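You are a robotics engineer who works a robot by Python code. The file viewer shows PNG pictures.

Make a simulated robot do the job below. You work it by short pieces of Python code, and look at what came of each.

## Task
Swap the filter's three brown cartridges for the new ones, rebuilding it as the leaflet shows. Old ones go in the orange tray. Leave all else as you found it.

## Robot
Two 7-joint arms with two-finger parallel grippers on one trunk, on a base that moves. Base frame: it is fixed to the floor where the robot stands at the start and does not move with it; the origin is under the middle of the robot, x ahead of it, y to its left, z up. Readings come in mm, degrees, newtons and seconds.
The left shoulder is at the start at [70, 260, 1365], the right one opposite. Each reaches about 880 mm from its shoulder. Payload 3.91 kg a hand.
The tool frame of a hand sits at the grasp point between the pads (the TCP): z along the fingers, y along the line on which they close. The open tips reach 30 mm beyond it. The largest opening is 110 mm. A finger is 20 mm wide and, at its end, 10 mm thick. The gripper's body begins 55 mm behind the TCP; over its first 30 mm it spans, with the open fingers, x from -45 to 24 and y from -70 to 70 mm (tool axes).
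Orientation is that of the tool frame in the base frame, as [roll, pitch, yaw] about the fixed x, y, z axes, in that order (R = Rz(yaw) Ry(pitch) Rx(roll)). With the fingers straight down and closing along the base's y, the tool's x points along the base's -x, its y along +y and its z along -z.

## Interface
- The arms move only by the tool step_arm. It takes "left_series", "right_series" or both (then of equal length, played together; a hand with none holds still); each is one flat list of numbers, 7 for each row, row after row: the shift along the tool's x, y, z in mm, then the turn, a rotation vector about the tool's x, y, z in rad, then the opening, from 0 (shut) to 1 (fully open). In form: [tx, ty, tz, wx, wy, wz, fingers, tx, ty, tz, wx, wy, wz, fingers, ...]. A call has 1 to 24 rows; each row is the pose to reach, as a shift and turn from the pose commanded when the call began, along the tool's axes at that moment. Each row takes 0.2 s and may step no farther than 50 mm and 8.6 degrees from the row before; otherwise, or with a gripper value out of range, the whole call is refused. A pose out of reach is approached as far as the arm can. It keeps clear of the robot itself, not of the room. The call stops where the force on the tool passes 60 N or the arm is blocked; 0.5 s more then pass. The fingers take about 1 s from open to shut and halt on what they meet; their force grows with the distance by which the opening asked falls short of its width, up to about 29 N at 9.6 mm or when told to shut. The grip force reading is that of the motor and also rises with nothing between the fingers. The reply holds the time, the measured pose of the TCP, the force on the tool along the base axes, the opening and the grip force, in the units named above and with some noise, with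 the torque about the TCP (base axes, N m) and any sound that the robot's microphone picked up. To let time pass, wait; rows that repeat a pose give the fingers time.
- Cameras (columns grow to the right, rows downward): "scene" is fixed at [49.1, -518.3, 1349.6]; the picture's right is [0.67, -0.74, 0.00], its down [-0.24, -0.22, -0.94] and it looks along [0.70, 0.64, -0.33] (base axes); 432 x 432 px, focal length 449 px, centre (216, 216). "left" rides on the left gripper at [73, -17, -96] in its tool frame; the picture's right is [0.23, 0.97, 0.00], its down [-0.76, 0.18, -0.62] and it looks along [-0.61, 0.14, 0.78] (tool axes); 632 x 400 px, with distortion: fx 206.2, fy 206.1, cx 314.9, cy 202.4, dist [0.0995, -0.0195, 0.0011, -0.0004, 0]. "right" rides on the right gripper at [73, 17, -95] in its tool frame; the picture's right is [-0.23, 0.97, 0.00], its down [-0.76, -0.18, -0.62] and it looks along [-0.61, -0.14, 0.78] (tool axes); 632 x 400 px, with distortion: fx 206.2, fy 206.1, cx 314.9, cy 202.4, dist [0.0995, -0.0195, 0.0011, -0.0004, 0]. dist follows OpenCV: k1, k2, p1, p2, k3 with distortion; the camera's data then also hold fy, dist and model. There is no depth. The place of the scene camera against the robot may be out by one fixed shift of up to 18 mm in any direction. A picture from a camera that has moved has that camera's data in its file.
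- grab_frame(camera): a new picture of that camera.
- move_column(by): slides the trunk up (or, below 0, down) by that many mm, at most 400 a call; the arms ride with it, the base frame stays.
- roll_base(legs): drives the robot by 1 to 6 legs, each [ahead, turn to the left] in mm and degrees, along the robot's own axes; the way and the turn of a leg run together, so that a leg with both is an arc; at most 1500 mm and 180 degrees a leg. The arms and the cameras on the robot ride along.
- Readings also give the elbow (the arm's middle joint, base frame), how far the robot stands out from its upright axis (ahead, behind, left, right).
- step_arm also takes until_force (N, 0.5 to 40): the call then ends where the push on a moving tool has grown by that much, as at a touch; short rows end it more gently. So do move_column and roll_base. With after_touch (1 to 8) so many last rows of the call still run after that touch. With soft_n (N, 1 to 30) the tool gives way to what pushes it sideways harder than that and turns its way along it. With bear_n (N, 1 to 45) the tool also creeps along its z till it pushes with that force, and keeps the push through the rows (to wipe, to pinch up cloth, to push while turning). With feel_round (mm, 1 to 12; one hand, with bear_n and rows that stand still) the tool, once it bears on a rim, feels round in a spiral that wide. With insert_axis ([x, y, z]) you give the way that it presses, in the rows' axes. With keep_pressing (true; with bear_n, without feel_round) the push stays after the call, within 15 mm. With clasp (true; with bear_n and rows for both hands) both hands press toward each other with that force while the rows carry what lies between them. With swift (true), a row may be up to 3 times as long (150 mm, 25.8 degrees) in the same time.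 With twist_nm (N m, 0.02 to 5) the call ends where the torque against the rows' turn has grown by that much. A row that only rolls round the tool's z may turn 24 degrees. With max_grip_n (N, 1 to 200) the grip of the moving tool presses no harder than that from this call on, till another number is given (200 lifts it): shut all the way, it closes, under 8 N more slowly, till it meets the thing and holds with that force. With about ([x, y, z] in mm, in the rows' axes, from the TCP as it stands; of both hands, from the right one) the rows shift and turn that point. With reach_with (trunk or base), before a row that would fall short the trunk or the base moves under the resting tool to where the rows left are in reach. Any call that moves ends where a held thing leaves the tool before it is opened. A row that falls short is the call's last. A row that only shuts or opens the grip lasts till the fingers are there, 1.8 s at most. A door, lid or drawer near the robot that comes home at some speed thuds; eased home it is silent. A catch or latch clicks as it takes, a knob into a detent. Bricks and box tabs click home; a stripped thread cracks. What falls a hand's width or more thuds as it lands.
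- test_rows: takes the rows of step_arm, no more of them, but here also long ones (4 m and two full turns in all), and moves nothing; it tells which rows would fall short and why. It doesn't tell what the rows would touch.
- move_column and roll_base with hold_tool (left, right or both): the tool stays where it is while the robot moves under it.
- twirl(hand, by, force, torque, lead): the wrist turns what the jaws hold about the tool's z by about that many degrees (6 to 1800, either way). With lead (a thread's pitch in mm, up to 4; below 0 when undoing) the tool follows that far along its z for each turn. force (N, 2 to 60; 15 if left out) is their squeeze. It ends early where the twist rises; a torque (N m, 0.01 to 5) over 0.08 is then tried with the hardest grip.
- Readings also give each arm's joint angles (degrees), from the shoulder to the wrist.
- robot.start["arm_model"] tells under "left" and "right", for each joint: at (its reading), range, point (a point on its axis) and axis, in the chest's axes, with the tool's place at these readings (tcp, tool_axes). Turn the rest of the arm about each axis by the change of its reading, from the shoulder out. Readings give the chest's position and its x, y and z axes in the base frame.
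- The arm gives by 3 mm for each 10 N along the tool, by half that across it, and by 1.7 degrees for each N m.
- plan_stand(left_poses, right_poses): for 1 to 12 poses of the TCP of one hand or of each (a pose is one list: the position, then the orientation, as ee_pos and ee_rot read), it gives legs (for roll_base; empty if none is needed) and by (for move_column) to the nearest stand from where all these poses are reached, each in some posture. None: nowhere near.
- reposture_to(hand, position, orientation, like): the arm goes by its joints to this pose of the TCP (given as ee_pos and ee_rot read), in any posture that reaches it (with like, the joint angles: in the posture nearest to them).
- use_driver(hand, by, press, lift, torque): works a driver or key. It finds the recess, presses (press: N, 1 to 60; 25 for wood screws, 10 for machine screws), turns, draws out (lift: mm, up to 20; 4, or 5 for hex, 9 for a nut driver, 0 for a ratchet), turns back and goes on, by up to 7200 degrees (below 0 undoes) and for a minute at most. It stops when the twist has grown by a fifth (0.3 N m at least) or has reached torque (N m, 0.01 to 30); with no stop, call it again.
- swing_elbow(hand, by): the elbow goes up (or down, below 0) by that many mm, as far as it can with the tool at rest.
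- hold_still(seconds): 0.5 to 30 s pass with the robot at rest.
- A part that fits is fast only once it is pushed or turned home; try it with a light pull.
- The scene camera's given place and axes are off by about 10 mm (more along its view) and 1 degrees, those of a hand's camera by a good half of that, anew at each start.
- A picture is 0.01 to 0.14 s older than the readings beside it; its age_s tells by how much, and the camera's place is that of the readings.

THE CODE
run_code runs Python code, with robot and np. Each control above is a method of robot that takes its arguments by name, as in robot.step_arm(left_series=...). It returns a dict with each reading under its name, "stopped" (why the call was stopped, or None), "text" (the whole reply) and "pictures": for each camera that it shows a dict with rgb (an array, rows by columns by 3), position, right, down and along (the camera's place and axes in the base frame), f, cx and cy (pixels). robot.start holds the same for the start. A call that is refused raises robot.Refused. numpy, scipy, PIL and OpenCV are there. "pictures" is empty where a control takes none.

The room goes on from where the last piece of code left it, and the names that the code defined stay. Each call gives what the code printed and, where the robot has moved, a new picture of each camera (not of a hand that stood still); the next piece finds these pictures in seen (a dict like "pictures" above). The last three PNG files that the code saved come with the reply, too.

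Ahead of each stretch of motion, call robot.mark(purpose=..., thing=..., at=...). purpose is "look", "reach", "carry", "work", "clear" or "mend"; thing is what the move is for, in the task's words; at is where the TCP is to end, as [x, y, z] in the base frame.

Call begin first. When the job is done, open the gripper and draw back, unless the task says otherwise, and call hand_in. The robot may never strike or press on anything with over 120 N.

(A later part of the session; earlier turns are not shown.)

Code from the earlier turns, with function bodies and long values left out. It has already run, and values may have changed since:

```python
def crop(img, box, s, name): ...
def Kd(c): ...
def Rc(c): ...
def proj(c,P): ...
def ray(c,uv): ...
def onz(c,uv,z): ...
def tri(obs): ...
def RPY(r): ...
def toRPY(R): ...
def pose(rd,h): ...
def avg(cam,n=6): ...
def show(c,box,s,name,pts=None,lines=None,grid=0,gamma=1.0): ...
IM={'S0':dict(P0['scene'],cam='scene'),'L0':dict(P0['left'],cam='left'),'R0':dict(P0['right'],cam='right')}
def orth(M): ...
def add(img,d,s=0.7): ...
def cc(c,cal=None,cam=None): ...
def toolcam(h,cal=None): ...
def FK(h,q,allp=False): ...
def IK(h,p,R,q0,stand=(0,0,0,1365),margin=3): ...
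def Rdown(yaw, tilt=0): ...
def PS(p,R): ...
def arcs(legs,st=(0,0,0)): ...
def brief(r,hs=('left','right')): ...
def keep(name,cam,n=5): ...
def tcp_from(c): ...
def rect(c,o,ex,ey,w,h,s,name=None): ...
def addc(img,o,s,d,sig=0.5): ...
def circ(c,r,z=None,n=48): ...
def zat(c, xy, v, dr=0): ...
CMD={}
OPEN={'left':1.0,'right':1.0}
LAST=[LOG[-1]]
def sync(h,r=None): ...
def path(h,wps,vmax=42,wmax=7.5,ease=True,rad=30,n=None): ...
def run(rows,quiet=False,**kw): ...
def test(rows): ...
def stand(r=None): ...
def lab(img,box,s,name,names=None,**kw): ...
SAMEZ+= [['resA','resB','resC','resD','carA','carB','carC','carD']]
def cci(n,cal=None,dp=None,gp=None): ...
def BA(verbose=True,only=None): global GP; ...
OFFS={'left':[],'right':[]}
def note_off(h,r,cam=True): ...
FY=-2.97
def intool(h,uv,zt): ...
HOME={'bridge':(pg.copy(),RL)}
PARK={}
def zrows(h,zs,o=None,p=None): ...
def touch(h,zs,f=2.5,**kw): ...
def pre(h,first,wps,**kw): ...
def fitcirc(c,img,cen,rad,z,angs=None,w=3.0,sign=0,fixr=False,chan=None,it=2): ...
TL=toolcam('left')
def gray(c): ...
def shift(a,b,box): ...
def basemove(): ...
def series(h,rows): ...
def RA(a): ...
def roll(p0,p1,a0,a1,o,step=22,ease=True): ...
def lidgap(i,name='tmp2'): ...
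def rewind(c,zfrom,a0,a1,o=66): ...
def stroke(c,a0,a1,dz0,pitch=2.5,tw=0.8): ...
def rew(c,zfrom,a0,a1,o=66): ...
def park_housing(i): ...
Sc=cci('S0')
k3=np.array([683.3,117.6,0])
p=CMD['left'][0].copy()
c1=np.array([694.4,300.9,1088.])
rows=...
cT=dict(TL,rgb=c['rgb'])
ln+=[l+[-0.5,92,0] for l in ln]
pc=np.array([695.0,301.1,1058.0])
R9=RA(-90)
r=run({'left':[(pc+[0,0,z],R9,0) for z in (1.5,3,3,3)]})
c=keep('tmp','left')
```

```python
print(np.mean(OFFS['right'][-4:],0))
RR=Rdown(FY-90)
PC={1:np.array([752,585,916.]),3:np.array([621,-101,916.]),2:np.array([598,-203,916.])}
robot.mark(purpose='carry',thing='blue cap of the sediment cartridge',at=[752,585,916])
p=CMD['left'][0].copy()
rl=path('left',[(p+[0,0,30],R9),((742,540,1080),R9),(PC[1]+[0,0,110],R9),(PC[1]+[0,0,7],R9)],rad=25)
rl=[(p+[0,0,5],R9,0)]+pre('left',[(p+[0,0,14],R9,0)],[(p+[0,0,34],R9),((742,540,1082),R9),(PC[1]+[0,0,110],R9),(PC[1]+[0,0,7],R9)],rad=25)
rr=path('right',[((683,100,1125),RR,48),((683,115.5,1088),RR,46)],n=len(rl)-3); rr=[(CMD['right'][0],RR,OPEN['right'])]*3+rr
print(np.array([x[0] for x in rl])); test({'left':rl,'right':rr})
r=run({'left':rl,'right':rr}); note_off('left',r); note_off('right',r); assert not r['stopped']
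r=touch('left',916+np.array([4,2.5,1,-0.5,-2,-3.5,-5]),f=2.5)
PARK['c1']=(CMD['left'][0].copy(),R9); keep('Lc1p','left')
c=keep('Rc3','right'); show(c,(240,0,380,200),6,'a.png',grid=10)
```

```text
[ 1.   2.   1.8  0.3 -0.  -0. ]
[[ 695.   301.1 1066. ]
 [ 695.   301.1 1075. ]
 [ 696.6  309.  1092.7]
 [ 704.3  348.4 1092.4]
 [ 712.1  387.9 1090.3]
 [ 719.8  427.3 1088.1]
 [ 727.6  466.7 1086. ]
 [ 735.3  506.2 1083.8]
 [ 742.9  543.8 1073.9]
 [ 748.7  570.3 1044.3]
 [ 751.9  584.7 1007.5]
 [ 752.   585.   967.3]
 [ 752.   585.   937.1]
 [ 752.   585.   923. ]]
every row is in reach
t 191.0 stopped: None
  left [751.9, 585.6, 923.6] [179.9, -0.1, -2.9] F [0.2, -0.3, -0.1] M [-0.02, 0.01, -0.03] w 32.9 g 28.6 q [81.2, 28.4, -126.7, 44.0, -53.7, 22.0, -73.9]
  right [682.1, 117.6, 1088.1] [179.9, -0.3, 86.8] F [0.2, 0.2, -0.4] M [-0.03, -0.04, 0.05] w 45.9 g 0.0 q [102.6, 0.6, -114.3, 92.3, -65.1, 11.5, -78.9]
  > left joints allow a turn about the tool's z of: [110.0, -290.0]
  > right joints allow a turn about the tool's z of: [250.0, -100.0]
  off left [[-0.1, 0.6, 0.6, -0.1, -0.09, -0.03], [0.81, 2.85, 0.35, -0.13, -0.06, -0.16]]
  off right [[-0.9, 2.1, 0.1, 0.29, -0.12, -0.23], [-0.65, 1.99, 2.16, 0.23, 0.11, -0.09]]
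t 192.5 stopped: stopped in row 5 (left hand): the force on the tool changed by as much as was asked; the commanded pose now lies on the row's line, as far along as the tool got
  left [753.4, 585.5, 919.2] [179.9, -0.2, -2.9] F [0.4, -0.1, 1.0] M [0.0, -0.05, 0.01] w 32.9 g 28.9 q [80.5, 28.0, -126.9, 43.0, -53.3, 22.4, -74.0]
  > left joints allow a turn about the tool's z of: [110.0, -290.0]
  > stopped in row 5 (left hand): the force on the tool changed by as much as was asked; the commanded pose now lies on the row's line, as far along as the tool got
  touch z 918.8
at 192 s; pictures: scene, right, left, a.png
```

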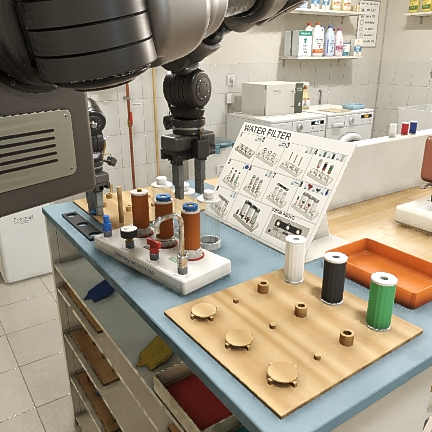

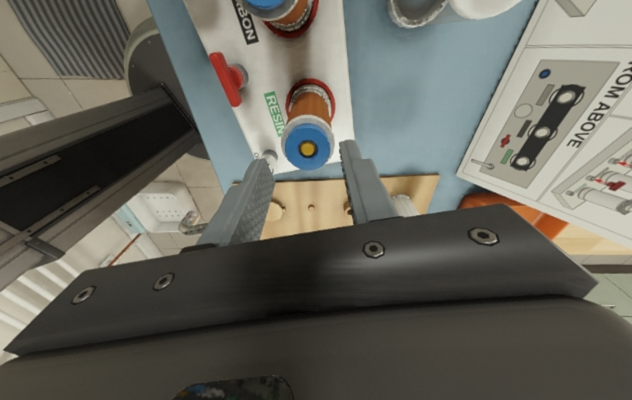

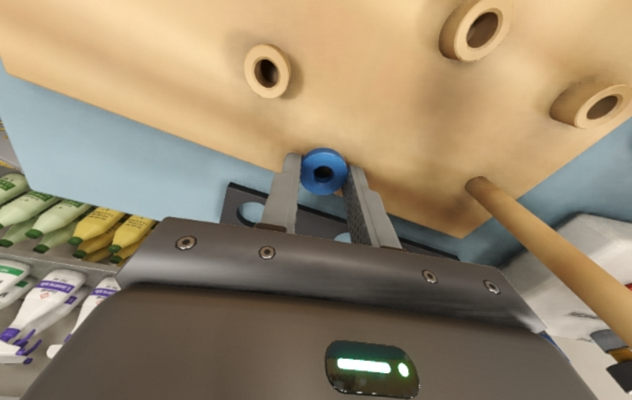

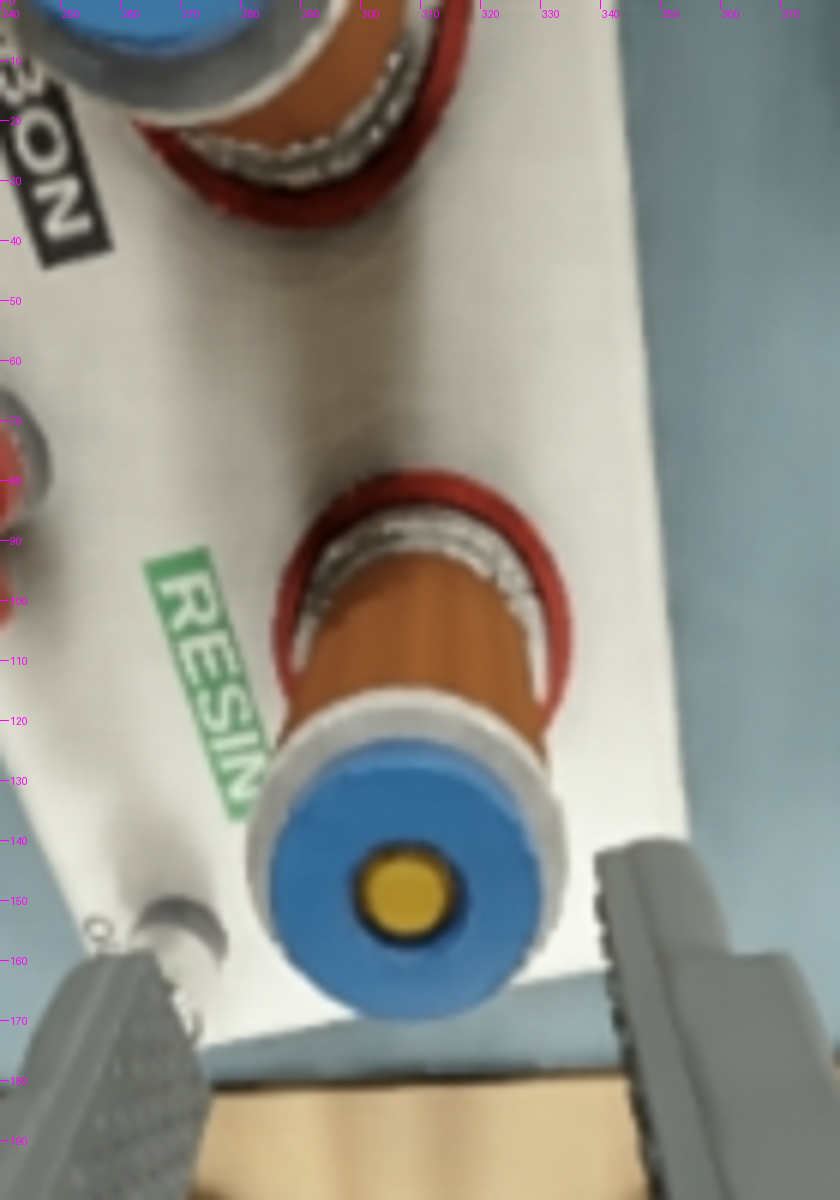

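```python
TRc=toolcam('right')
def capfit(h,c,zt,uv=None,g=None):
    T=toolcam(h); g=intool(h,uv,zt) if g is None else g
    cf=fitcirc(T,c['rgb'],g,7,zt,w=1.6,chan=[0,0,1]); co=fitcirc(T,c['rgb'],cf[0],17,zt,w=2,angs=np.arange(80,281,6),chan=[1,0,-1])
    print('  zt',zt,'hole',cf[0].round(2).tolist(),round(cf[1],2),'rim',co[0].round(2).tolist(),round(co[1],2)); return (cf[0]+co[0])/2
for zt in (51,53,55): capfit('right',IM['Rc3'],zt,uv=(308,149))
capfit('left',IM['Lc1'],53.2,uv=(321,156.5)); capfit('left',IM['Lc1g'],23.2,uv=(323,174))
# base-plane check of the height: distance between seal 2 and seal 3
for zt in (168,170,172):
    a=fitcirc(TRc,IM['Rc3']['rgb'],(0,0),30,zt,w=2.5,angs=np.arange(-110,111,6),chan=[0,1,1]); b=fitcirc(TRc,IM['Rc3']['rgb'],(92,0),30,zt,w=2.5,angs=np.arange(110,230,6),chan=[0,1,1]); print(zt,a,b)
```

```text
zt 51 hole [0.73, 1.68] 6.98 rim [0.32, 1.26] 16.71
  zt 53 hole [-0.11, 1.41] 7.08 rim [-0.54, 0.99] 16.94
  zt 55 hole [-0.96, 1.15] 7.18 rim [-1.38, 0.72] 17.17
  zt 53.2 hole [0.65, -0.45] 6.81 rim [0.41, -0.13] 17.05
  zt 23.2 hole [1.94, -0.0] 6.79 rim [0.64, 0.29] 16.17
168 (array([-0.2,  0.9]), np.float64(29.006832598354258), np.float64(0.14400153240553948), 36) (array([91. ,  1.8]), np.float64(28.500122891533927), np.float64(0.12854446409073184), 20)
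170 (array([-0.7,  0.8]), np.float64(29.22823753023965), np.float64(0.15324102103083348), 36) (array([91.2,  1.6]), np.float64(28.682167406603643), np.float64(0.13008408228954238), 20)
172 (array([-1.2,  0.6]), np.float64(29.423940435929456), np.float64(0.1812105314453003), 36) (array([91.4,  1.5]), np.float64(28.866461222210532), np.float64(0.13221751618928934), 20)
at 192 s; pictures: none, as the robot has not moved
```

```python
def capgrab(i,pc,nm):
    robot.mark(purpose='reach',thing='blue cap of the %s cartridge'%nm,at=[float(x) for x in pc])
    r=run({'right':path('right',[(pc,RR,44)],vmax=16)+[(pc,RR,0)]}); assert not r['stopped']
    HOME['c%d'%i]=(pc.copy(),RR); keep('Rc%dg'%i,'right'); capfit('right',IM['Rc%dg'%i],22.5,g=(0,0))
    assert 30<r['right_grip_width']<36
def cappark(i,nm):
    robot.mark(purpose='carry',thing='blue cap of the %s cartridge'%nm,at=[float(x) for x in PC[i]])
    p=CMD['right'][0].copy()
    rows=[(p+[0,0,4],RR,0)]+pre('right',[(p+[0,0,14],RR,0)],[(p+[0,0,38],RR),((665,-20,1096),RR),(PC[i]+[0,0,120],RR),(PC[i]+[0,0,7],RR)],rad=25)
    r=run({'right':rows}); note_off('right',r); assert not r['stopped']
    r=touch('right',916+np.array([4,2.5,1,-0.5,-2,-3.5,-5]),f=2.5)
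    PARK['c%d'%i]=(CMD['right'][0].copy(),RR); keep('Rc%dp'%i,'right')
capgrab(3,np.array([684.1,115.0,1057.5]),'resin')
show(IM['Rc3g'],(250,100,370,220),8,'a.png',grid=10)
cappark(3,'resin')
```

```text
t 194.1 stopped: None
  right [684.3, 116.5, 1057.8] [180.0, -0.2, 86.8] F [-0.5, -0.3, 0.9] M [0.02, 0.05, 0.01] w 39.5 g 28.2 q [99.3, 0.0, -116.1, 90.4, -63.7, 9.2, -80.1]
  > right joints allow a turn about the tool's z of: [260.0, -100.0]
  zt 22.5 hole [1.08, 0.06] 7.0 rim [0.22, -0.13] 16.86
Traceback (most recent call last):
  File "code59", line 14, in <module>
    capgrab(3,np.array([684.1,115.0,1057.5]),'resin')
    ~~~~~~~^^^^^^^^^^^^^^^^^^^^^^^^^^^^^^^^^^^^^^^^^^
  File "code59", line 6, in capgrab
    assert 30<r['right_grip_width']<36
           ^^^^^^^^^^^^^^^^^^^^^^^^^^^
AssertionError
at 194 s; pictures: scene, right
```

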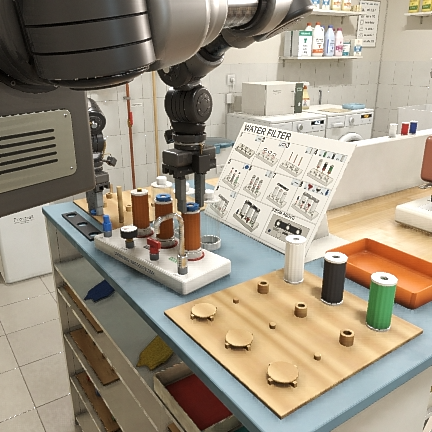

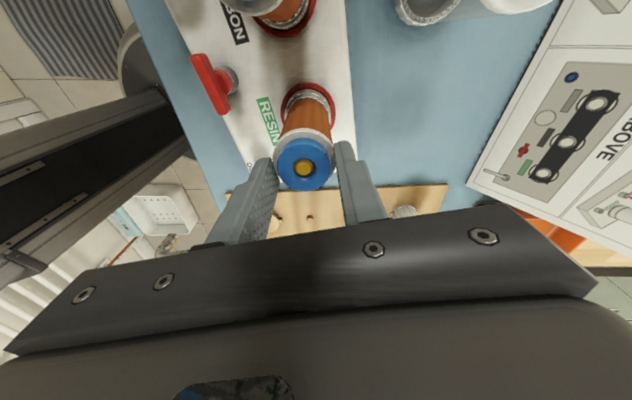

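```python
robot.mark(purpose='mend',thing='blue cap of the resin cartridge',at=[684.1,115.2,1059.5])
p=CMD['right'][0].copy(); pc=np.array([684.1,115.2,1059.5])
r=run({'right':[(p,RR,45/110),(pc,RR,45/110),(pc,RR,0)]})
HOME['c3']=(pc.copy(),RR); keep('Rc3g','right'); capfit('right',IM['Rc3g'],24,g=(0,0))
show(IM['Rc3g'],(250,100,370,220),8,'a.png',grid=10)
assert 30<r['right_grip_width']<36
cappark(3,'resin')
```

```text
t 195.9 stopped: None
  right [684.5, 115.6, 1060.8] [-179.9, -0.2, 86.8] F [0.1, -0.3, 1.5] M [0.02, -0.01, -0.01] w 31.7 g 28.9 q [99.6, 0.1, -115.9, 90.5, -63.8, 9.3, -80.0]
  > right joints allow a turn about the tool's z of: [260.0, -100.0]
  zt 24 hole [1.58, 0.26] 7.01 rim [-0.45, -0.5] 15.95
t 199.0 stopped: None
  right [620.6, -99.1, 922.8] [-179.8, -0.2, 87.0] F [-0.1, 0.1, 0.1] M [0.03, -0.01, 0.01] w 31.7 g 29.0 q [85.0, 29.2, -125.9, 111.4, -54.7, -17.2, -92.4]
  > right joints allow a turn about the tool's z of: [270.0, -80.0]
  off right [[-0.4, 1.9, -0.2, 0.21, 0.19, -0.03], [-0.5, 3.47, 0.5, 0.27, 0.09, -0.15]]
t 200.2 stopped: stopped in row 4 (right hand): the force on the tool changed by as much as was asked; the commanded pose now lies on the row's line, as far along as the tool got
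  right [621.2, -98.3, 919.3] [-179.9, -0.2, 87.0] F [0.2, 0.0, 0.6] M [0.03, -0.01, -0.01] w 31.7 g 28.6 q [84.4, 29.1, -126.0, 110.8, -54.4, -17.4, -92.9]
  > right joints allow a turn about the tool's z of: [270.0, -80.0]
  > stopped in row 4 (right hand): the force on the tool changed by as much as was asked; the commanded pose now lies on the row's line, as far along as the tool got
  touch z 920.0
at 200 s; pictures: scene, right, a.png
```

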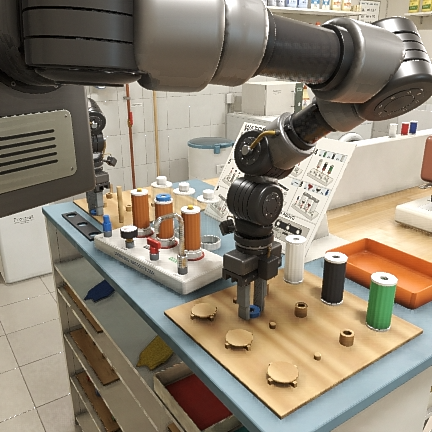

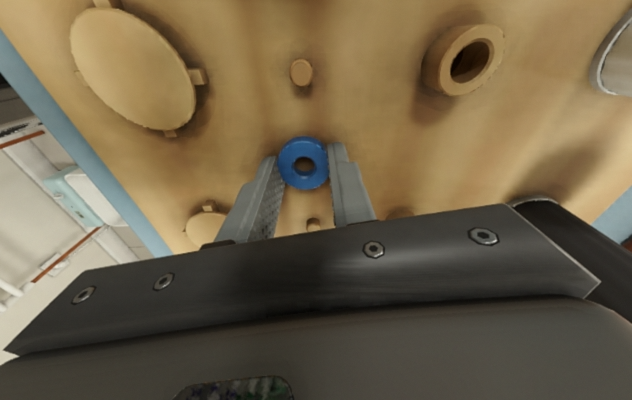

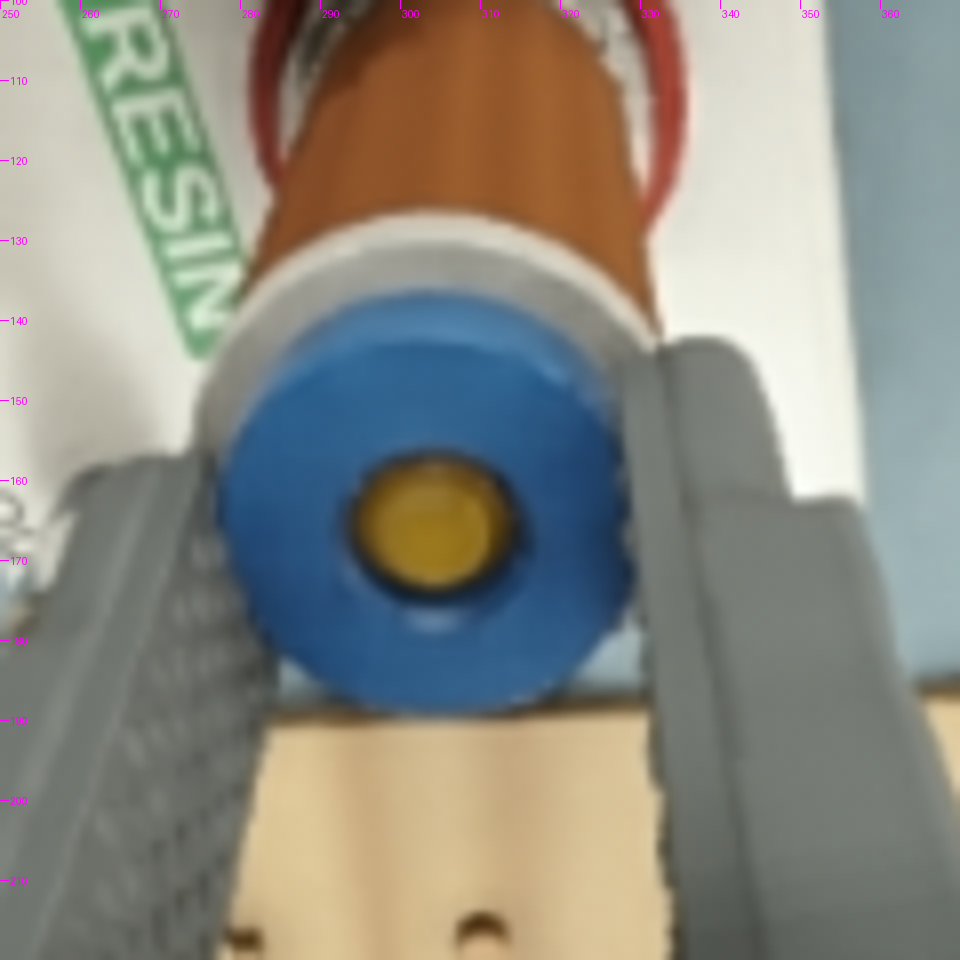

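```python
robot.mark(purpose='clear',thing='blue cap of the resin cartridge',at=[621,-101,960])
p=CMD['right'][0].copy()
r=run({'right':[(p,RR,46/110)]},quiet=True); keep('Rc3o','right')
robot.mark(purpose='reach',thing='blue cap of the carbon cartridge',at=[689.7,207.6,1088])
rows=path('right',[(p+[0,0,110],RR),((668,-10,1100),RR),((689.7,207.6,1100),RR),((689.7,207.6,1088),RR)],rad=40)
print(np.array([x[0] for x in rows])); test({'right':rows})
r=run({'right':rows}); note_off('right',r)
c=keep('Rc2','right'); g=capfit('right',c,52.5,g=(0,0)); show(c,(240,0,380,220),5.5,'a.png',grid=10)
```

```text
[[ 621.  -101.   940.8]
 [ 621.  -101.   979.5]
 [ 623.2  -96.7 1017.7]
 [ 633.8  -76.3 1048.4]
 [ 648.3  -48.  1070.5]
 [ 662.   -17.8 1090.3]
 [ 670.6   18.6 1099.5]
 [ 674.7   57.1 1100. ]
 [ 678.5   95.7 1100. ]
 [ 682.4  134.2 1100. ]
 [ 686.2  172.8 1100. ]
 [ 689.1  201.6 1097.8]
 [ 689.7  207.6 1088. ]]
every row is in reach
t 204.0 stopped: None
  right [689.9, 207.2, 1088.1] [-179.9, -0.1, 86.9] F [-1.1, -0.9, 0.7] M [-0.01, -0.02, -0.02] w 45.3 g 0.0 q [100.9, -13.8, -114.7, 71.8, -66.8, 18.5, -83.3]
  > right joints allow a turn about the tool's z of: [260.0, -110.0]
  off right [[0.2, -0.4, 0.1, 0.11, 0.09, -0.13], [0.39, 1.01, 1.82, 0.12, 0.2, -0.1]]
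  zt 52.5 hole [1.63, 0.09] 7.08 rim [0.91, -0.29] 16.88
at 204 s; pictures: scene, right, a.png
```

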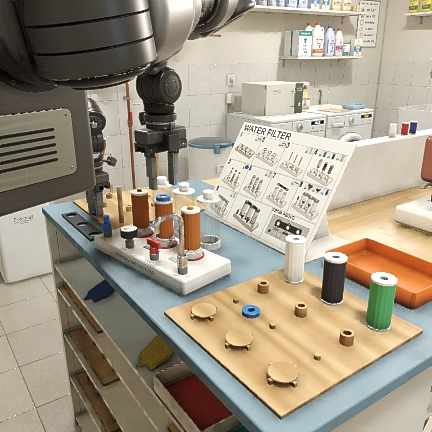

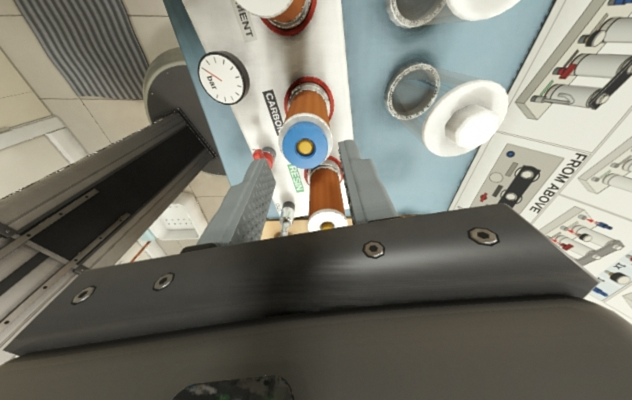

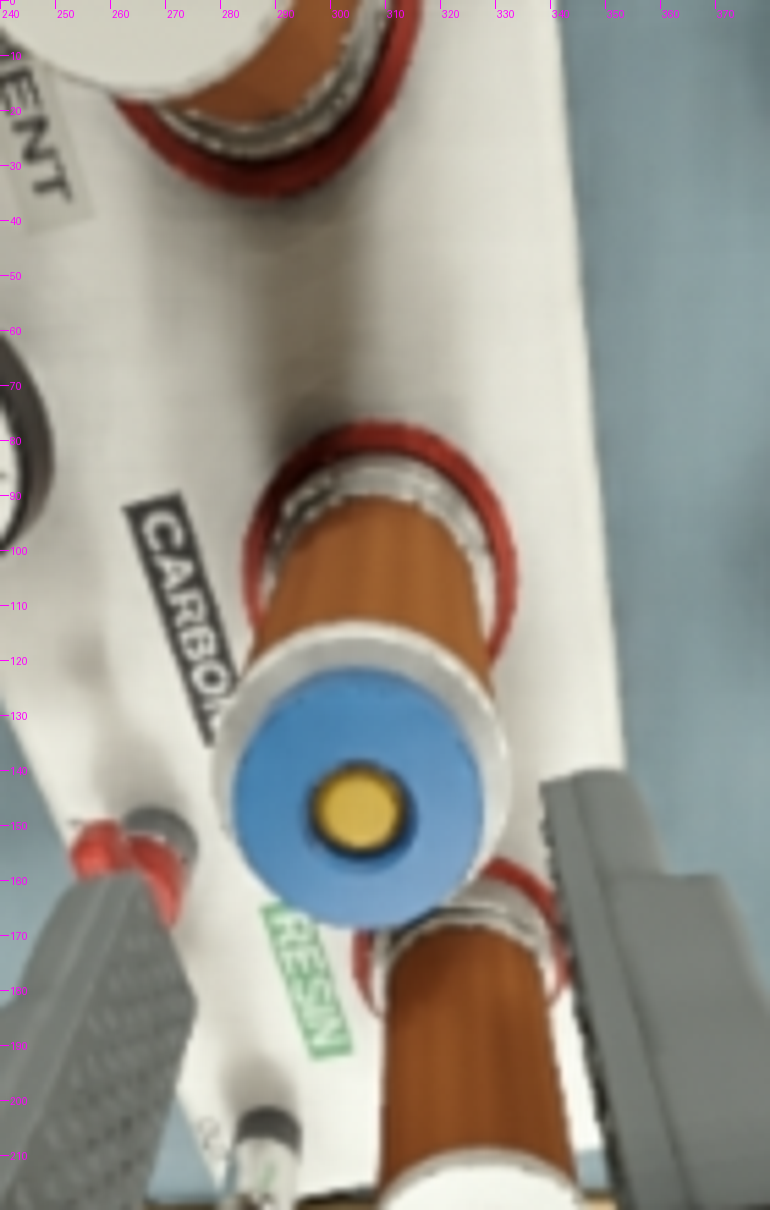

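```python
capgrab(2,np.array([689.7,208.7,1059.6]),'carbon')
show(IM['Rc2g'],(250,100,370,220),8,'a.png',grid=10)
def cappark(i,nm):
    robot.mark(purpose='carry',thing='blue cap of the %s cartridge'%nm,at=[float(x) for x in PC[i]])
    p=CMD['right'][0].copy()
    rows=[(p+[0,0,4],RR,0)]+pre('right',[(p+[0,0,14],RR,0)],[(p+[0,0,38],RR),((655,-30,1096),RR),(PC[i]+[0,0,110],RR),(PC[i]+[0,0,9],RR)],rad=25)
    r=run({'right':rows}); note_off('right',r); assert not r['stopped']
    r=touch('right',916+np.array([6,4.5,3,1.5,0,-1.5,-3]),f=2.5)
    PARK['c%d'%i]=(CMD['right'][0].copy(),RR); keep('Rc%dp'%i,'right')
cappark(2,'carbon')
```

```text
t 205.5 stopped: None
  right [690.2, 208.4, 1059.3] [-179.8, -0.1, 86.8] F [0.5, 0.1, 0.6] M [0.01, -0.02, 0.0] w 31.5 g 29.3 q [97.7, -14.7, -116.6, 70.0, -65.0, 16.4, -83.8]
  > right joints allow a turn about the tool's z of: [260.0, -110.0]
  zt 22.5 hole [-0.1, 0.45] 7.14 rim [-2.02, -0.13] 16.05
t 209.4 stopped: None
  right [595.9, -201.7, 921.8] [-180.0, -0.2, 87.0] F [-0.1, -0.4, -0.6] M [-0.03, -0.01, -0.01] w 31.5 g 29.3 q [82.0, 47.7, -123.5, 116.7, -55.5, -21.6, -106.6]
  > right joints allow a turn about the tool's z of: [280.0, -70.0]
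  off right [[-2.1, 1.3, -3.2, 0.2, -0.01, -0.03], [-1.94, 3.34, -0.93, 0.25, -0.07, -0.15]]
t 210.8 stopped: stopped in row 4 (right hand): the force on the tool changed by as much as was asked; the commanded pose now lies on the row's line, as far along as the tool got
  right [597.8, -200.8, 918.5] [179.8, -0.3, 86.8] F [0.7, 0.1, 0.6] M [0.01, 0.01, 0.0] w 31.5 g 28.6 q [81.5, 47.5, -123.5, 115.9, -55.0, -21.6, -107.2]
  > right joints allow a turn about the tool's z of: [280.0, -70.0]
  > stopped in row 4 (right hand): the force on the tool changed by as much as was asked; the commanded pose now lies on the row's line, as far along as the tool got
  touch z 918.7
at 211 s; pictures: scene, right, a.png
```

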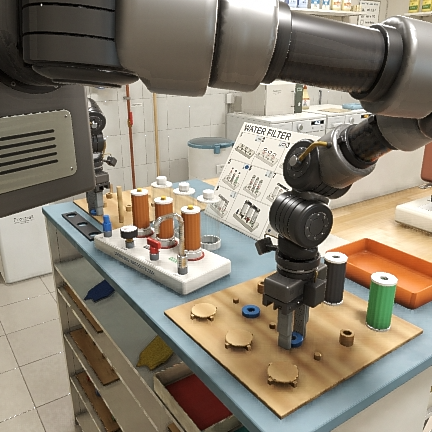

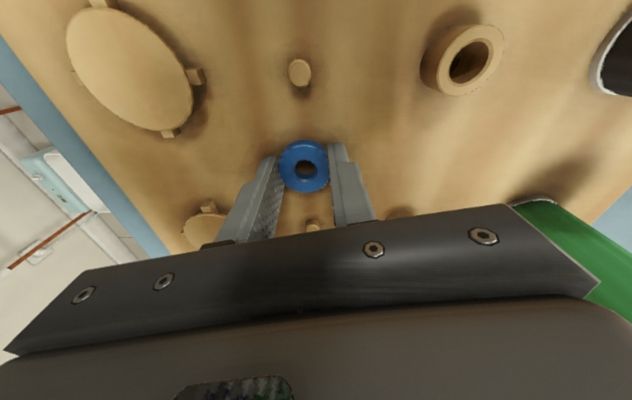

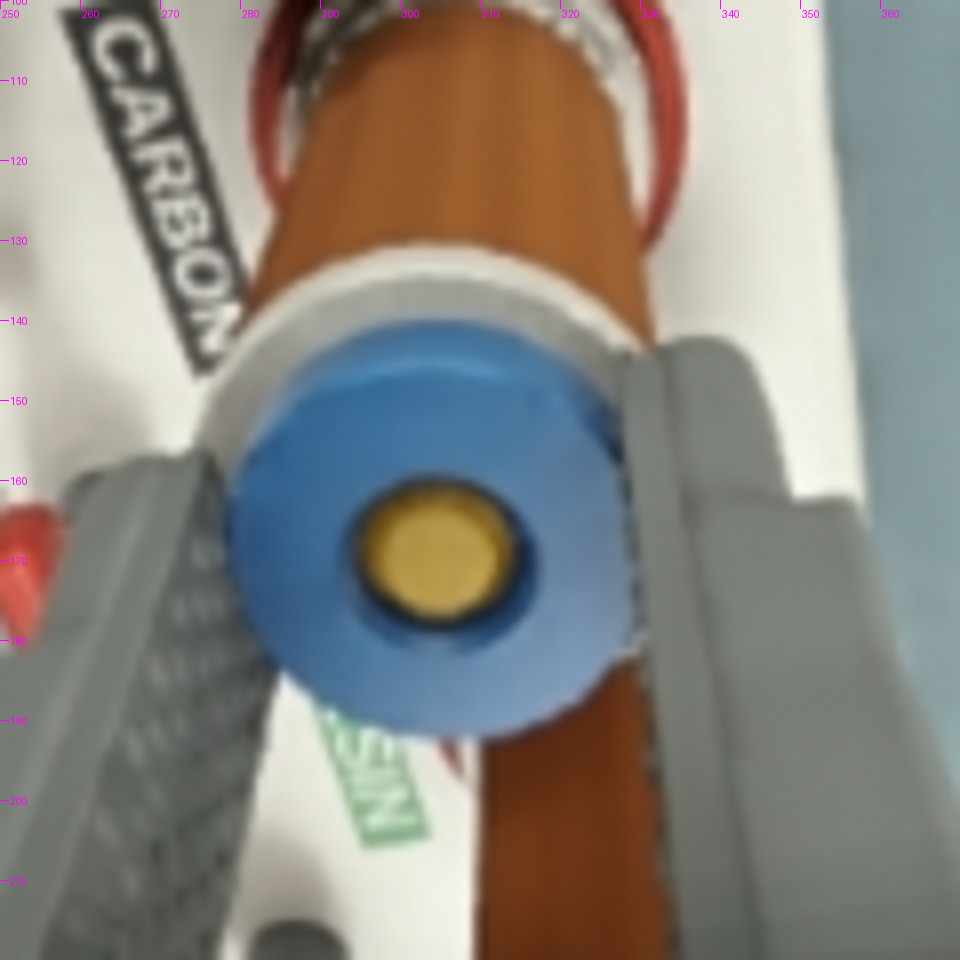

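```python
addc('R2',(0,0),2.4,{'trNL':(1163,39),'trNR':(1028,407),'trFR':(1211,399)},1.2)
addc('R4',(200,0),3.5,{'trNL':(966,29),'trNR':(761,611),'trFR':(1047,602)},1.2)
addc('R4',(200,0),3.5,{'white':(657,104),'black':(604,473),'sock1':(372,125),'sock2':(389,425),'sock3':(400,617),'peg1':(193,136),'peg2':(247,423),'peg3':(282,610)})
addc('S0',(150,220),4.5,{'trNR':(1186,334),'trFL':(975,85)},1.0); addc('R2',(0,0),2.4,{'trFL':(1440,20)},1.5)
SAMEZ.append(['trNL','trNR','trFR','trFL'])
BA(only=['trNL','trNR','trFR','trFL','white','black','green','boardc1'])
st=stand(); q=np.array(LAST[0]['right_joint angles']); print(st)
for p,tl in (((890,-265,962),0),((905,-200,962),0),((920,-135,962),0),((920,-135,968),-16),((785,-85,968),-16),((695,300,1012),-16),((695,300,1135),-16)):
    q,e=IK('right',p,Rdown(FY-90,tl),q,st); print(p,tl,round(e,1),q)
```

```text
scene [-2.49, 9.41, -12.32, 0.97, -0.77, -0.39] sd [2.31, 3.37, 2.59, 0.2, 0.14, 0.17]
left [-5.91, 2.14, -5.61, 0.05, -0.15, -0.19] sd [0.32, 0.59, 1.38, 0.16, 0.11, 0.1]
right [6.49, 7.18, 7.3, -0.46, -0.1, 0.36] sd [0.28, 0.56, 1.28, 0.14, 0.1, 0.09]
GP [  9.5  30.1   1.2  23.4  46.3  25.4 -64.1 -64.1   0.    0. ]
{'L0': [-0.02, -0.17, 0.9, -0.04, -0.03, -0.04], 'L1': [-0.33, -0.53, 0.12, -0.1, 0.05, -0.01], 'R1': [-0.08, 0.97, -1.38, 0.1, -0.0, 0.06], 'R0': [-0.35, -0.09, -0.05, -0.02, 0.05, -0.14], 'L2': [0.07, -0.05, 0.77, -0.03, -0.04, 0.02], 'R2': [-0.06, -0.14, -0.05, -0.0, -0.0, 0.07], 'L3': [0.98, 0.15, 0.1, -0.01, -0.04, 0.07], 'R4': [0.02, 0.05, -0.63, 0.03, 0.03, 0.03]}
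black [ 761.6 -187.3  981.8] sd [0.9 1.  1.9] L0[-1.5 -0.9] S0[ 0.  -0.1] R2[ 0. -0.] R4[ 0.1 -0.4]
boardc1 [520.9  32.8 885.4] sd [0.8 0.8 1.7] R1[-0.  -0.2] R0[ 0.1 -0.2] S0[ 0.1 -0.2] L2[ 0.3 -0.5] L3[0.1 0.3]
green [ 736.8 -289.9  981.9] sd [1.1 1.3 1.9] R1[-0.2 -0.1] S0[-0.1  0.1] R2[ 0.2 -0.2]
trFL [1030.5 -135.4  916.5] sd [3.1 1.7 3.1] S0[-0.2  0.6] R2[0.3 0.2]
trFR [ 978.8 -349.4  916.5] sd [3.  3.2 3.1] R2[0.5 0.2] R4[-0.5 -0.2]
trNL [ 898.9 -100.4  916.5] sd [2.1 1.4 3.1] R2[0.7 0.9] R4[-0.6 -0.7]
trNR [ 843.1 -313.4  916.4] sd [2.1 2.2 3.1] R2[-0.5 -0.5] R4[-0.7 -0.7] S0[ 1.1 -1. ]
white [785.4 -85.1 981.9] sd [0.9 0.7 1.9] L0[ 0.3 -0.1] R1[ 0.2 -0.1] S0[ 0.1 -0. ] R2[ 0.  -0.1] R4[-0.   0.1]
left [[0.6, 0.3], [0.1, -0.1], [-0.4, -0.1], [0.1, 0.1], [-0.1, 0.0], [0.3, -0.1], [0.1, -0.3], [-0.3, -0.2], [0.2, 0.3], [-0.4, 0.2]]
right [[0.2, -0.3], [0.5, 0.1], [0.2, 0.1], [0.2, 1.0], [-0.4, -0.2], [-0.4, -0.4], [0.1, 0.2], [-0.3, 0.5], [0.3, -0.0], [-0.2, 0.1], [-0.0, -0.3]]
(181.8, 83.1, np.float64(6.413591047817519), 1372.2)
(890, -265, 962) 0 0.0 [  85.    19.8 -144.    34.3  -46.6   39.3 -137.5]
(905, -200, 962) 0 1.1 [  80.3    9.5 -144.    19.5  -52.3   45.3 -139.4]
(920, -135, 962) 0 12.9 [  80.6    4.  -144.    19.4  -51.5   44.1 -133.6]
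(920, -135, 968) -16 0.0 [  79.     9.2 -141.1   17.   -38.5   55.8 -130.3]
(785, -85, 968) -16 0.0 [  92.8   28.4 -131.4   83.2  -35.4   13.1 -111.7]
(695, 300, 1012) -16 0.0 [  88.4  -18.6 -116.1   58.   -50.8   11.8  -87.9]
(695, 300, 1135) -16 0.0 [ 101.5  -15.9 -107.8   65.5  -58.5   17.5  -83.3]
at 211 s; pictures: none, as the robot has not moved
```

```python
robot.mark(purpose='clear',thing='blue cap of the carbon cartridge',at=[598,-203,960])
p=CMD['right'][0].copy()
r=run({'right':[(p,RR,46/110)]},quiet=True); keep('Rc2o','right')
g3=np.array([684.1,115.3,1016.5])
robot.mark(purpose='reach',thing='old brown cartridge (resin place)',at=[684.1,115.3,1016.5])
rows=path('right',[(p+[0,0,100],RR,50),((660,-30,1088),RR,56),(g3+[0,0,72],RR,56),(g3,RR,54)],rad=30)
print(np.array([x[0] for x in rows]))
r=run({'right':rows}); note_off('right',r); assert not r['stopped']
c=keep('Ro3','right'); show(c,(240,80,380,240),7,'a.png',grid=10)
print(fitcirc(TRc,c['rgb'],(0,0),20.5,-12,angs=np.r_[-100:-40:5,40:100:5],w=2.5))
```

```text
[[ 598.  -203.   939.8]
 [ 598.  -203.   979.1]
 [ 601.1 -194.3 1016.2]
 [ 612.6 -162.2 1034.6]
 [ 625.  -127.6 1048.6]
 [ 637.4  -93.1 1062.5]
 [ 649.8  -58.5 1076.5]
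 [ 660.6  -22.2 1086.5]
 [ 667.7   16.3 1088.2]
 [ 674.1   55.  1088.3]
 [ 680.5   93.7 1087.8]
 [ 684.1  115.3 1059.7]
 [ 684.1  115.3 1030.2]
 [ 684.1  115.3 1016.5]]
t 214.9 stopped: None
  right [682.7, 117.8, 1017.3] [179.9, -0.2, 86.7] F [-0.7, 0.2, -1.2] M [-0.02, 0.02, 0.02] w 54.3 g 0.1 q [92.4, 0.3, -113.3, 86.7, -66.6, 3.7, -83.6]
  > right joints allow a turn about the tool's z of: [260.0, -100.0]
  off right [[-1.4, 2.5, 0.8, 0.19, -0.11, -0.33], [-1.49, 1.79, 1.38, 0.24, -0.03, -0.3]]
(array([2.4, 1.8]), np.float64(20.564441876458353), np.float64(0.28153026832114847), 23)
at 215 s; pictures: scene, right, a.png
```

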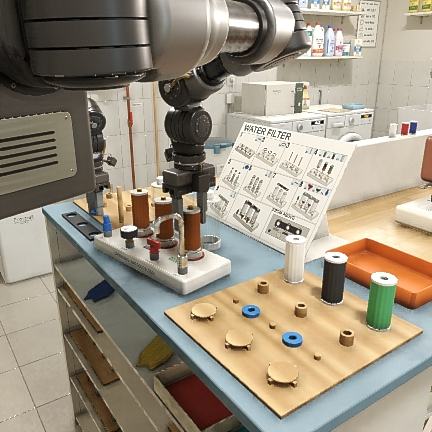

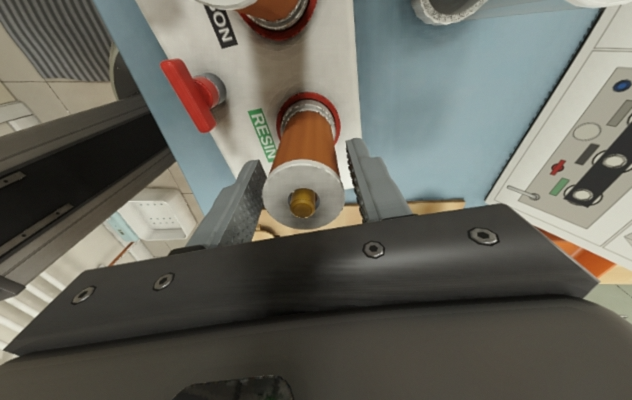

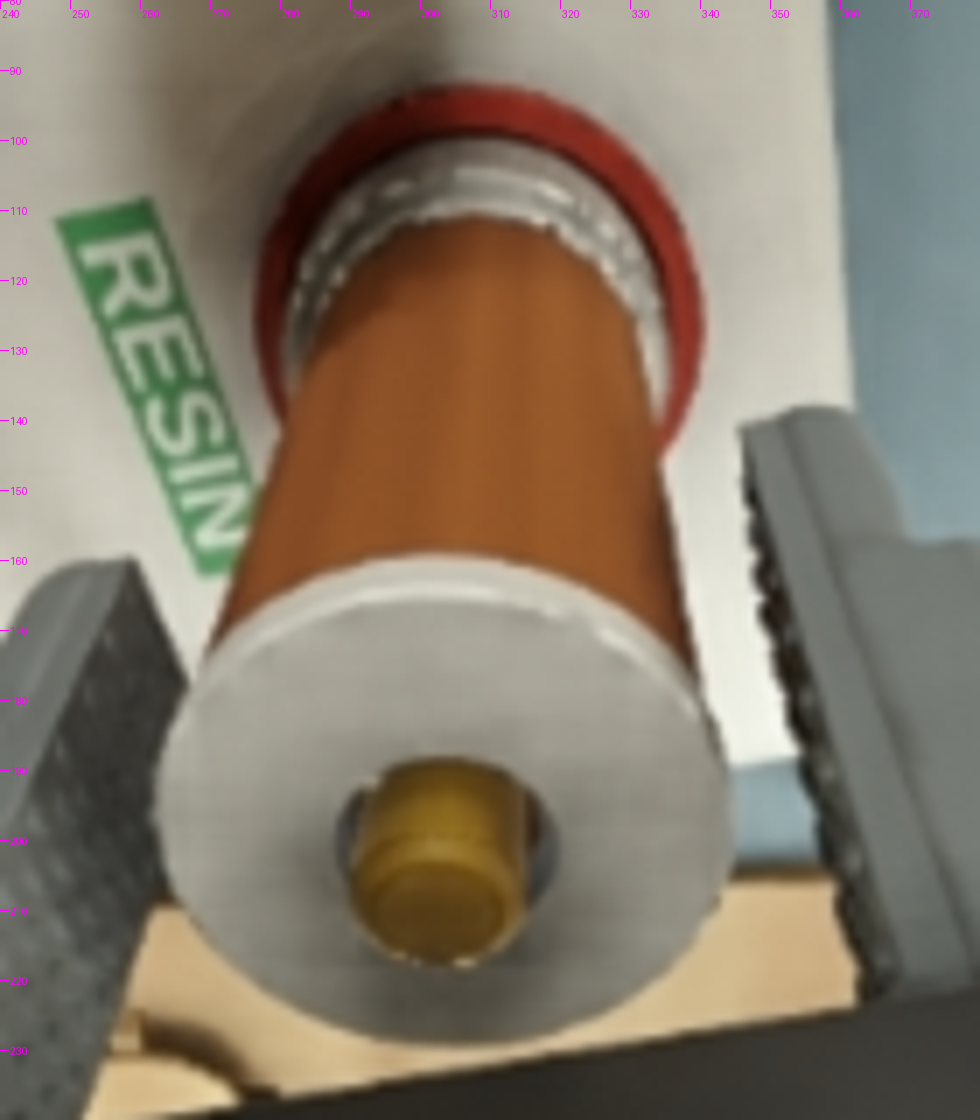

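```python
g3=np.array([685.2,115.3,1016.5])
r=run({'right':[(g3,RR,0)]}); keep('Ro3g','right'); HOME['k3']=(g3.copy(),RR)
robot.mark(purpose='carry',thing='old brown cartridge (resin place)',at=[883,-287,966])
r=run({'right':[(g3+[0,0,z],RR,0) for z in (2,5)]})
c=keep('tmp','right'); show(c,(240,80,380,240),6,'a.png',grid=10)
TS={3:np.array([883,-287,966.]),2:np.array([897,-232,966.]),1:np.array([911,-177,966.])}
def totray(i,R=None):
    p=CMD['right'][0].copy()
    return path('right',[(np.array([p[0],p[1],1122.]),R),(np.array([p[0]+4,p[1]-10,1138.]),R),(TS[i]+[-30,50,150],R),(TS[i]+[0,0,90],R),(TS[i]+[0,0,8],R)],rad=25,vmax=40)
rows=totray(3); print(np.array([x[0] for x in rows])); test({'right':rows})
```

```text
t 215.8 stopped: None
  right [683.2, 117.7, 1017.5] [179.9, -0.2, 86.7] F [0.1, -0.3, 0.2] M [0.0, 0.0, 0.01] w 39.9 g 28.9 q [92.4, 0.2, -113.4, 86.5, -66.6, 3.8, -83.7]
  > right joints allow a turn about the tool's z of: [260.0, -100.0]
t 216.7 stopped: None
  right [685.3, 117.5, 1022.5] [179.9, -0.2, 86.7] F [-0.4, 0.1, -0.3] M [0.01, -0.02, 0.01] w 39.9 g 28.9 q [93.0, 0.3, -113.1, 86.7, -66.9, 4.2, -83.7]
  > right joints allow a turn about the tool's z of: [260.0, -100.0]
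[[ 685.2  115.3 1043.2]
 [ 685.2  115.3 1082.7]
 [ 686.   113.2 1122. ]
 [ 699.4   83.9 1136.6]
 [ 716.4   48.4 1134.3]
 [ 733.5   12.8 1132.1]
 [ 750.5  -22.8 1129.8]
 [ 767.5  -58.3 1127.5]
 [ 784.5  -93.9 1125.2]
 [ 801.5 -129.5 1122.9]
 [ 818.6 -165.  1120.6]
 [ 835.6 -200.6 1118.3]
 [ 852.6 -235.3 1111.8]
 [ 867.6 -261.4 1086.7]
 [ 880.3 -282.5 1056.2]
 [ 883.  -287.  1017.4]
 [ 883.  -287.   987.8]
 [ 883.  -287.   974. ]]
every row is in reach
at 217 s; pictures: scene, right, a.png
```

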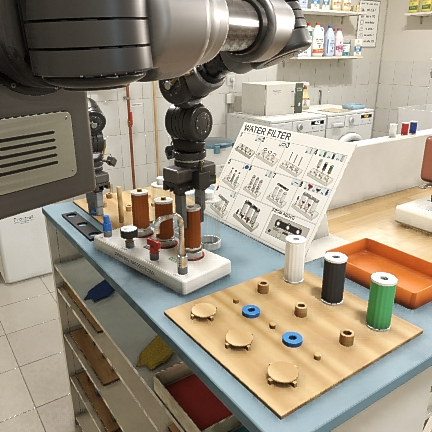

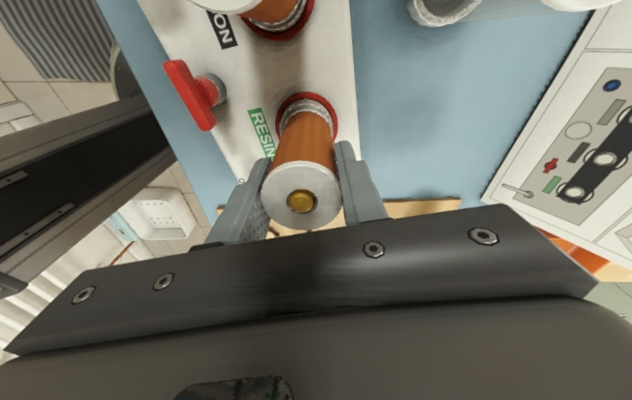

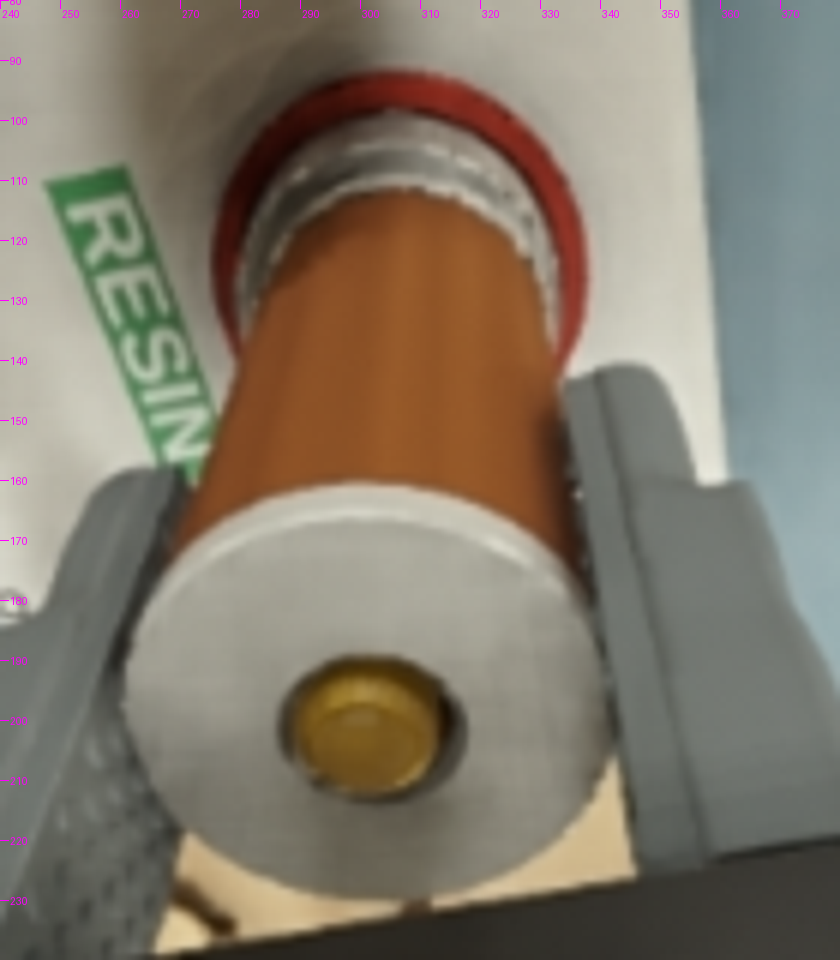

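```python
def totray(i,R=None,ztop=1130.):
    p=CMD['right'][0].copy(); R0=CMD['right'][1]
    up=[(np.array([p[0],p[1],z]),R0,0) for z in np.linspace(p[2],ztop,6)[1:]]
    return pre('right',up,[(np.array([p[0]+5,p[1]-12,ztop+10]),R0),(TS[i]+[-30,50,150],R),(TS[i]+[0,0,90],R),(TS[i]+[0,0,8],R)],rad=25,vmax=42)
r=run({'right':totray(3)}); note_off('right',r); assert not r['stopped']
r=touch('right',966+np.array([5,3.5,2,0.5,-1,-2.5,-4,-5.5]),f=2.5)
show(keep('tmp2','scene'),(110,160,240,290),8,'c.png',grid=10)
```

```text
t 221.2 stopped: None
  right [882.5, -285.9, 974.8] [179.9, -0.2, 86.7] F [-0.3, 0.0, -1.7] M [-0.02, -0.01, 0.01] w 39.9 g 29.3 q [85.3, 23.6, -134.5, 34.3, -55.5, 33.8, -147.1]
  > right joints allow a turn about the tool's z of: [330.0, -30.0]
  off right [[-0.5, 1.1, 0.8, 0.19, -0.11, -0.33], [-0.99, 1.17, 2.28, 0.22, -0.09, -0.31]]
t 222.9 stopped: stopped in row 6 (right hand): the force on the tool changed by as much as was asked; the commanded pose now lies on the row's line, as far along as the tool got
  right [880.9, -285.2, 968.2] [179.9, -0.2, 86.7] F [0.8, -0.3, 0.2] M [0.01, 0.04, -0.03] w 39.9 g 29.1 q [84.2, 22.8, -135.2, 32.7, -54.7, 34.7, -146.8]
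  > right joints allow a turn about the tool's z of: [330.0, -30.0]
  > stopped in row 6 (right hand): the force on the tool changed by as much as was asked; the commanded pose now lies on the row's line, as far along as the tool got
  touch z 968.6
at 223 s; pictures: scene, right, c.png
```

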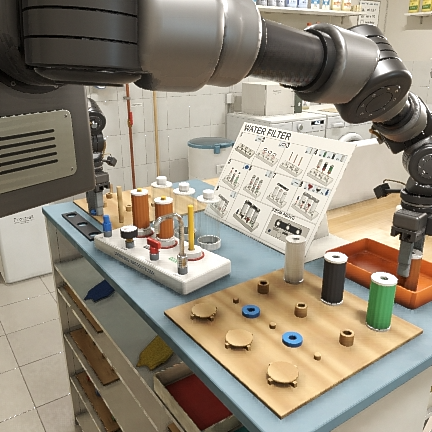

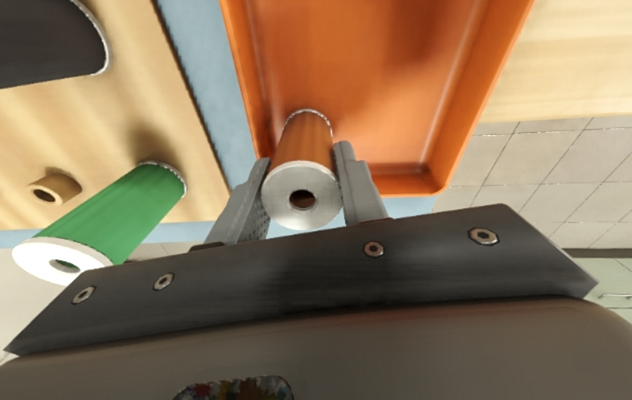

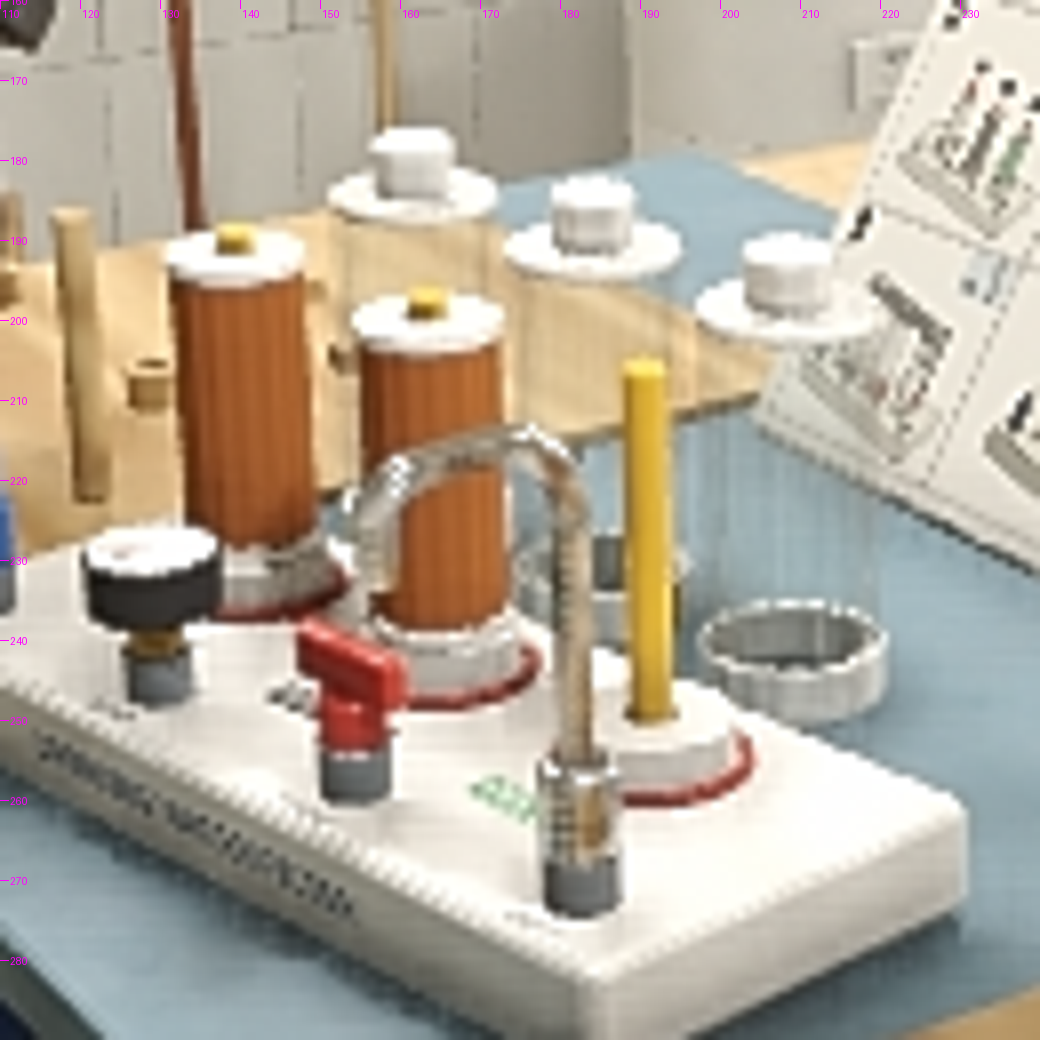

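```python
def leave_to(target,o=54,R=None,zc=None):
    p=CMD['right'][0].copy(); R0=CMD['right'][1]
    run({'right':[(p,R0,o/110)]},quiet=True)
    t=np.array(target,float); zc=zc or max(p[2]+62,t[2])
    return path('right',[(np.array([p[0],p[1],zc]),R0,o),(np.array([t[0],t[1],zc]),R,o),(t,R,o)],rad=14,vmax=36)
robot.mark(purpose='clear',thing='old brown cartridge',at=[883,-287,1030])
rows=leave_to((737.5,-291.5,1024))
robot.mark(purpose='reach',thing='new green cartridge',at=[737.5,-291.5,970])
print(np.array([x[0] for x in rows]))
r=run({'right':rows}); note_off('right',r)
def cartfit(c,zt,g=(0,0),T=None):
    T=T or TRc
    h=fitcirc(T,c['rgb'],g,8,zt,w=2.5,sign=1); o=fitcirc(T,c['rgb'],h[0],20.5,zt,w=2,angs=np.arange(90,271,6))
    print('  zt',zt,'hole',h[0].round(2).tolist(),round(h[1],2),round(h[2],2),'rim',o[0].round(2).tolist(),round(o[1],2),round(o[2],2)); return h[0]
c=keep('Rn3','right'); g=cartfit(c,43); show(c,(240,80,380,240),6,'a.png',grid=10)
```

```text
[[ 883.  -287.   985.1]
 [ 883.  -287.  1016.2]
 [ 860.6 -287.7 1030.1]
 [ 829.6 -288.7 1030.1]
 [ 798.6 -289.6 1030.1]
 [ 767.6 -290.6 1030.1]
 [ 744.3 -291.3 1029.8]
 [ 737.5 -291.5 1024. ]]
t 225.6 stopped: None
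  right [737.5, -289.7, 1022.6] [179.9, -0.2, 86.7] F [0.7, -0.1, 0.0] M [-0.03, 0.03, 0.02] w 53.7 g 0.0 q [98.3, 51.3, -123.1, 93.5, -62.9, 3.7, -128.8]
  > right joints allow a turn about the tool's z of: [300.0, -50.0]
  off right [[0.0, 1.8, -1.4, 0.19, -0.11, -0.33], [-0.74, 1.73, -0.38, 0.3, 0.01, -0.14]]
  zt 43 hole [-0.27, 0.67] 6.93 0.1 rim [-1.29, 0.27] 21.06 0.1
at 226 s; pictures: scene, right, a.png
```

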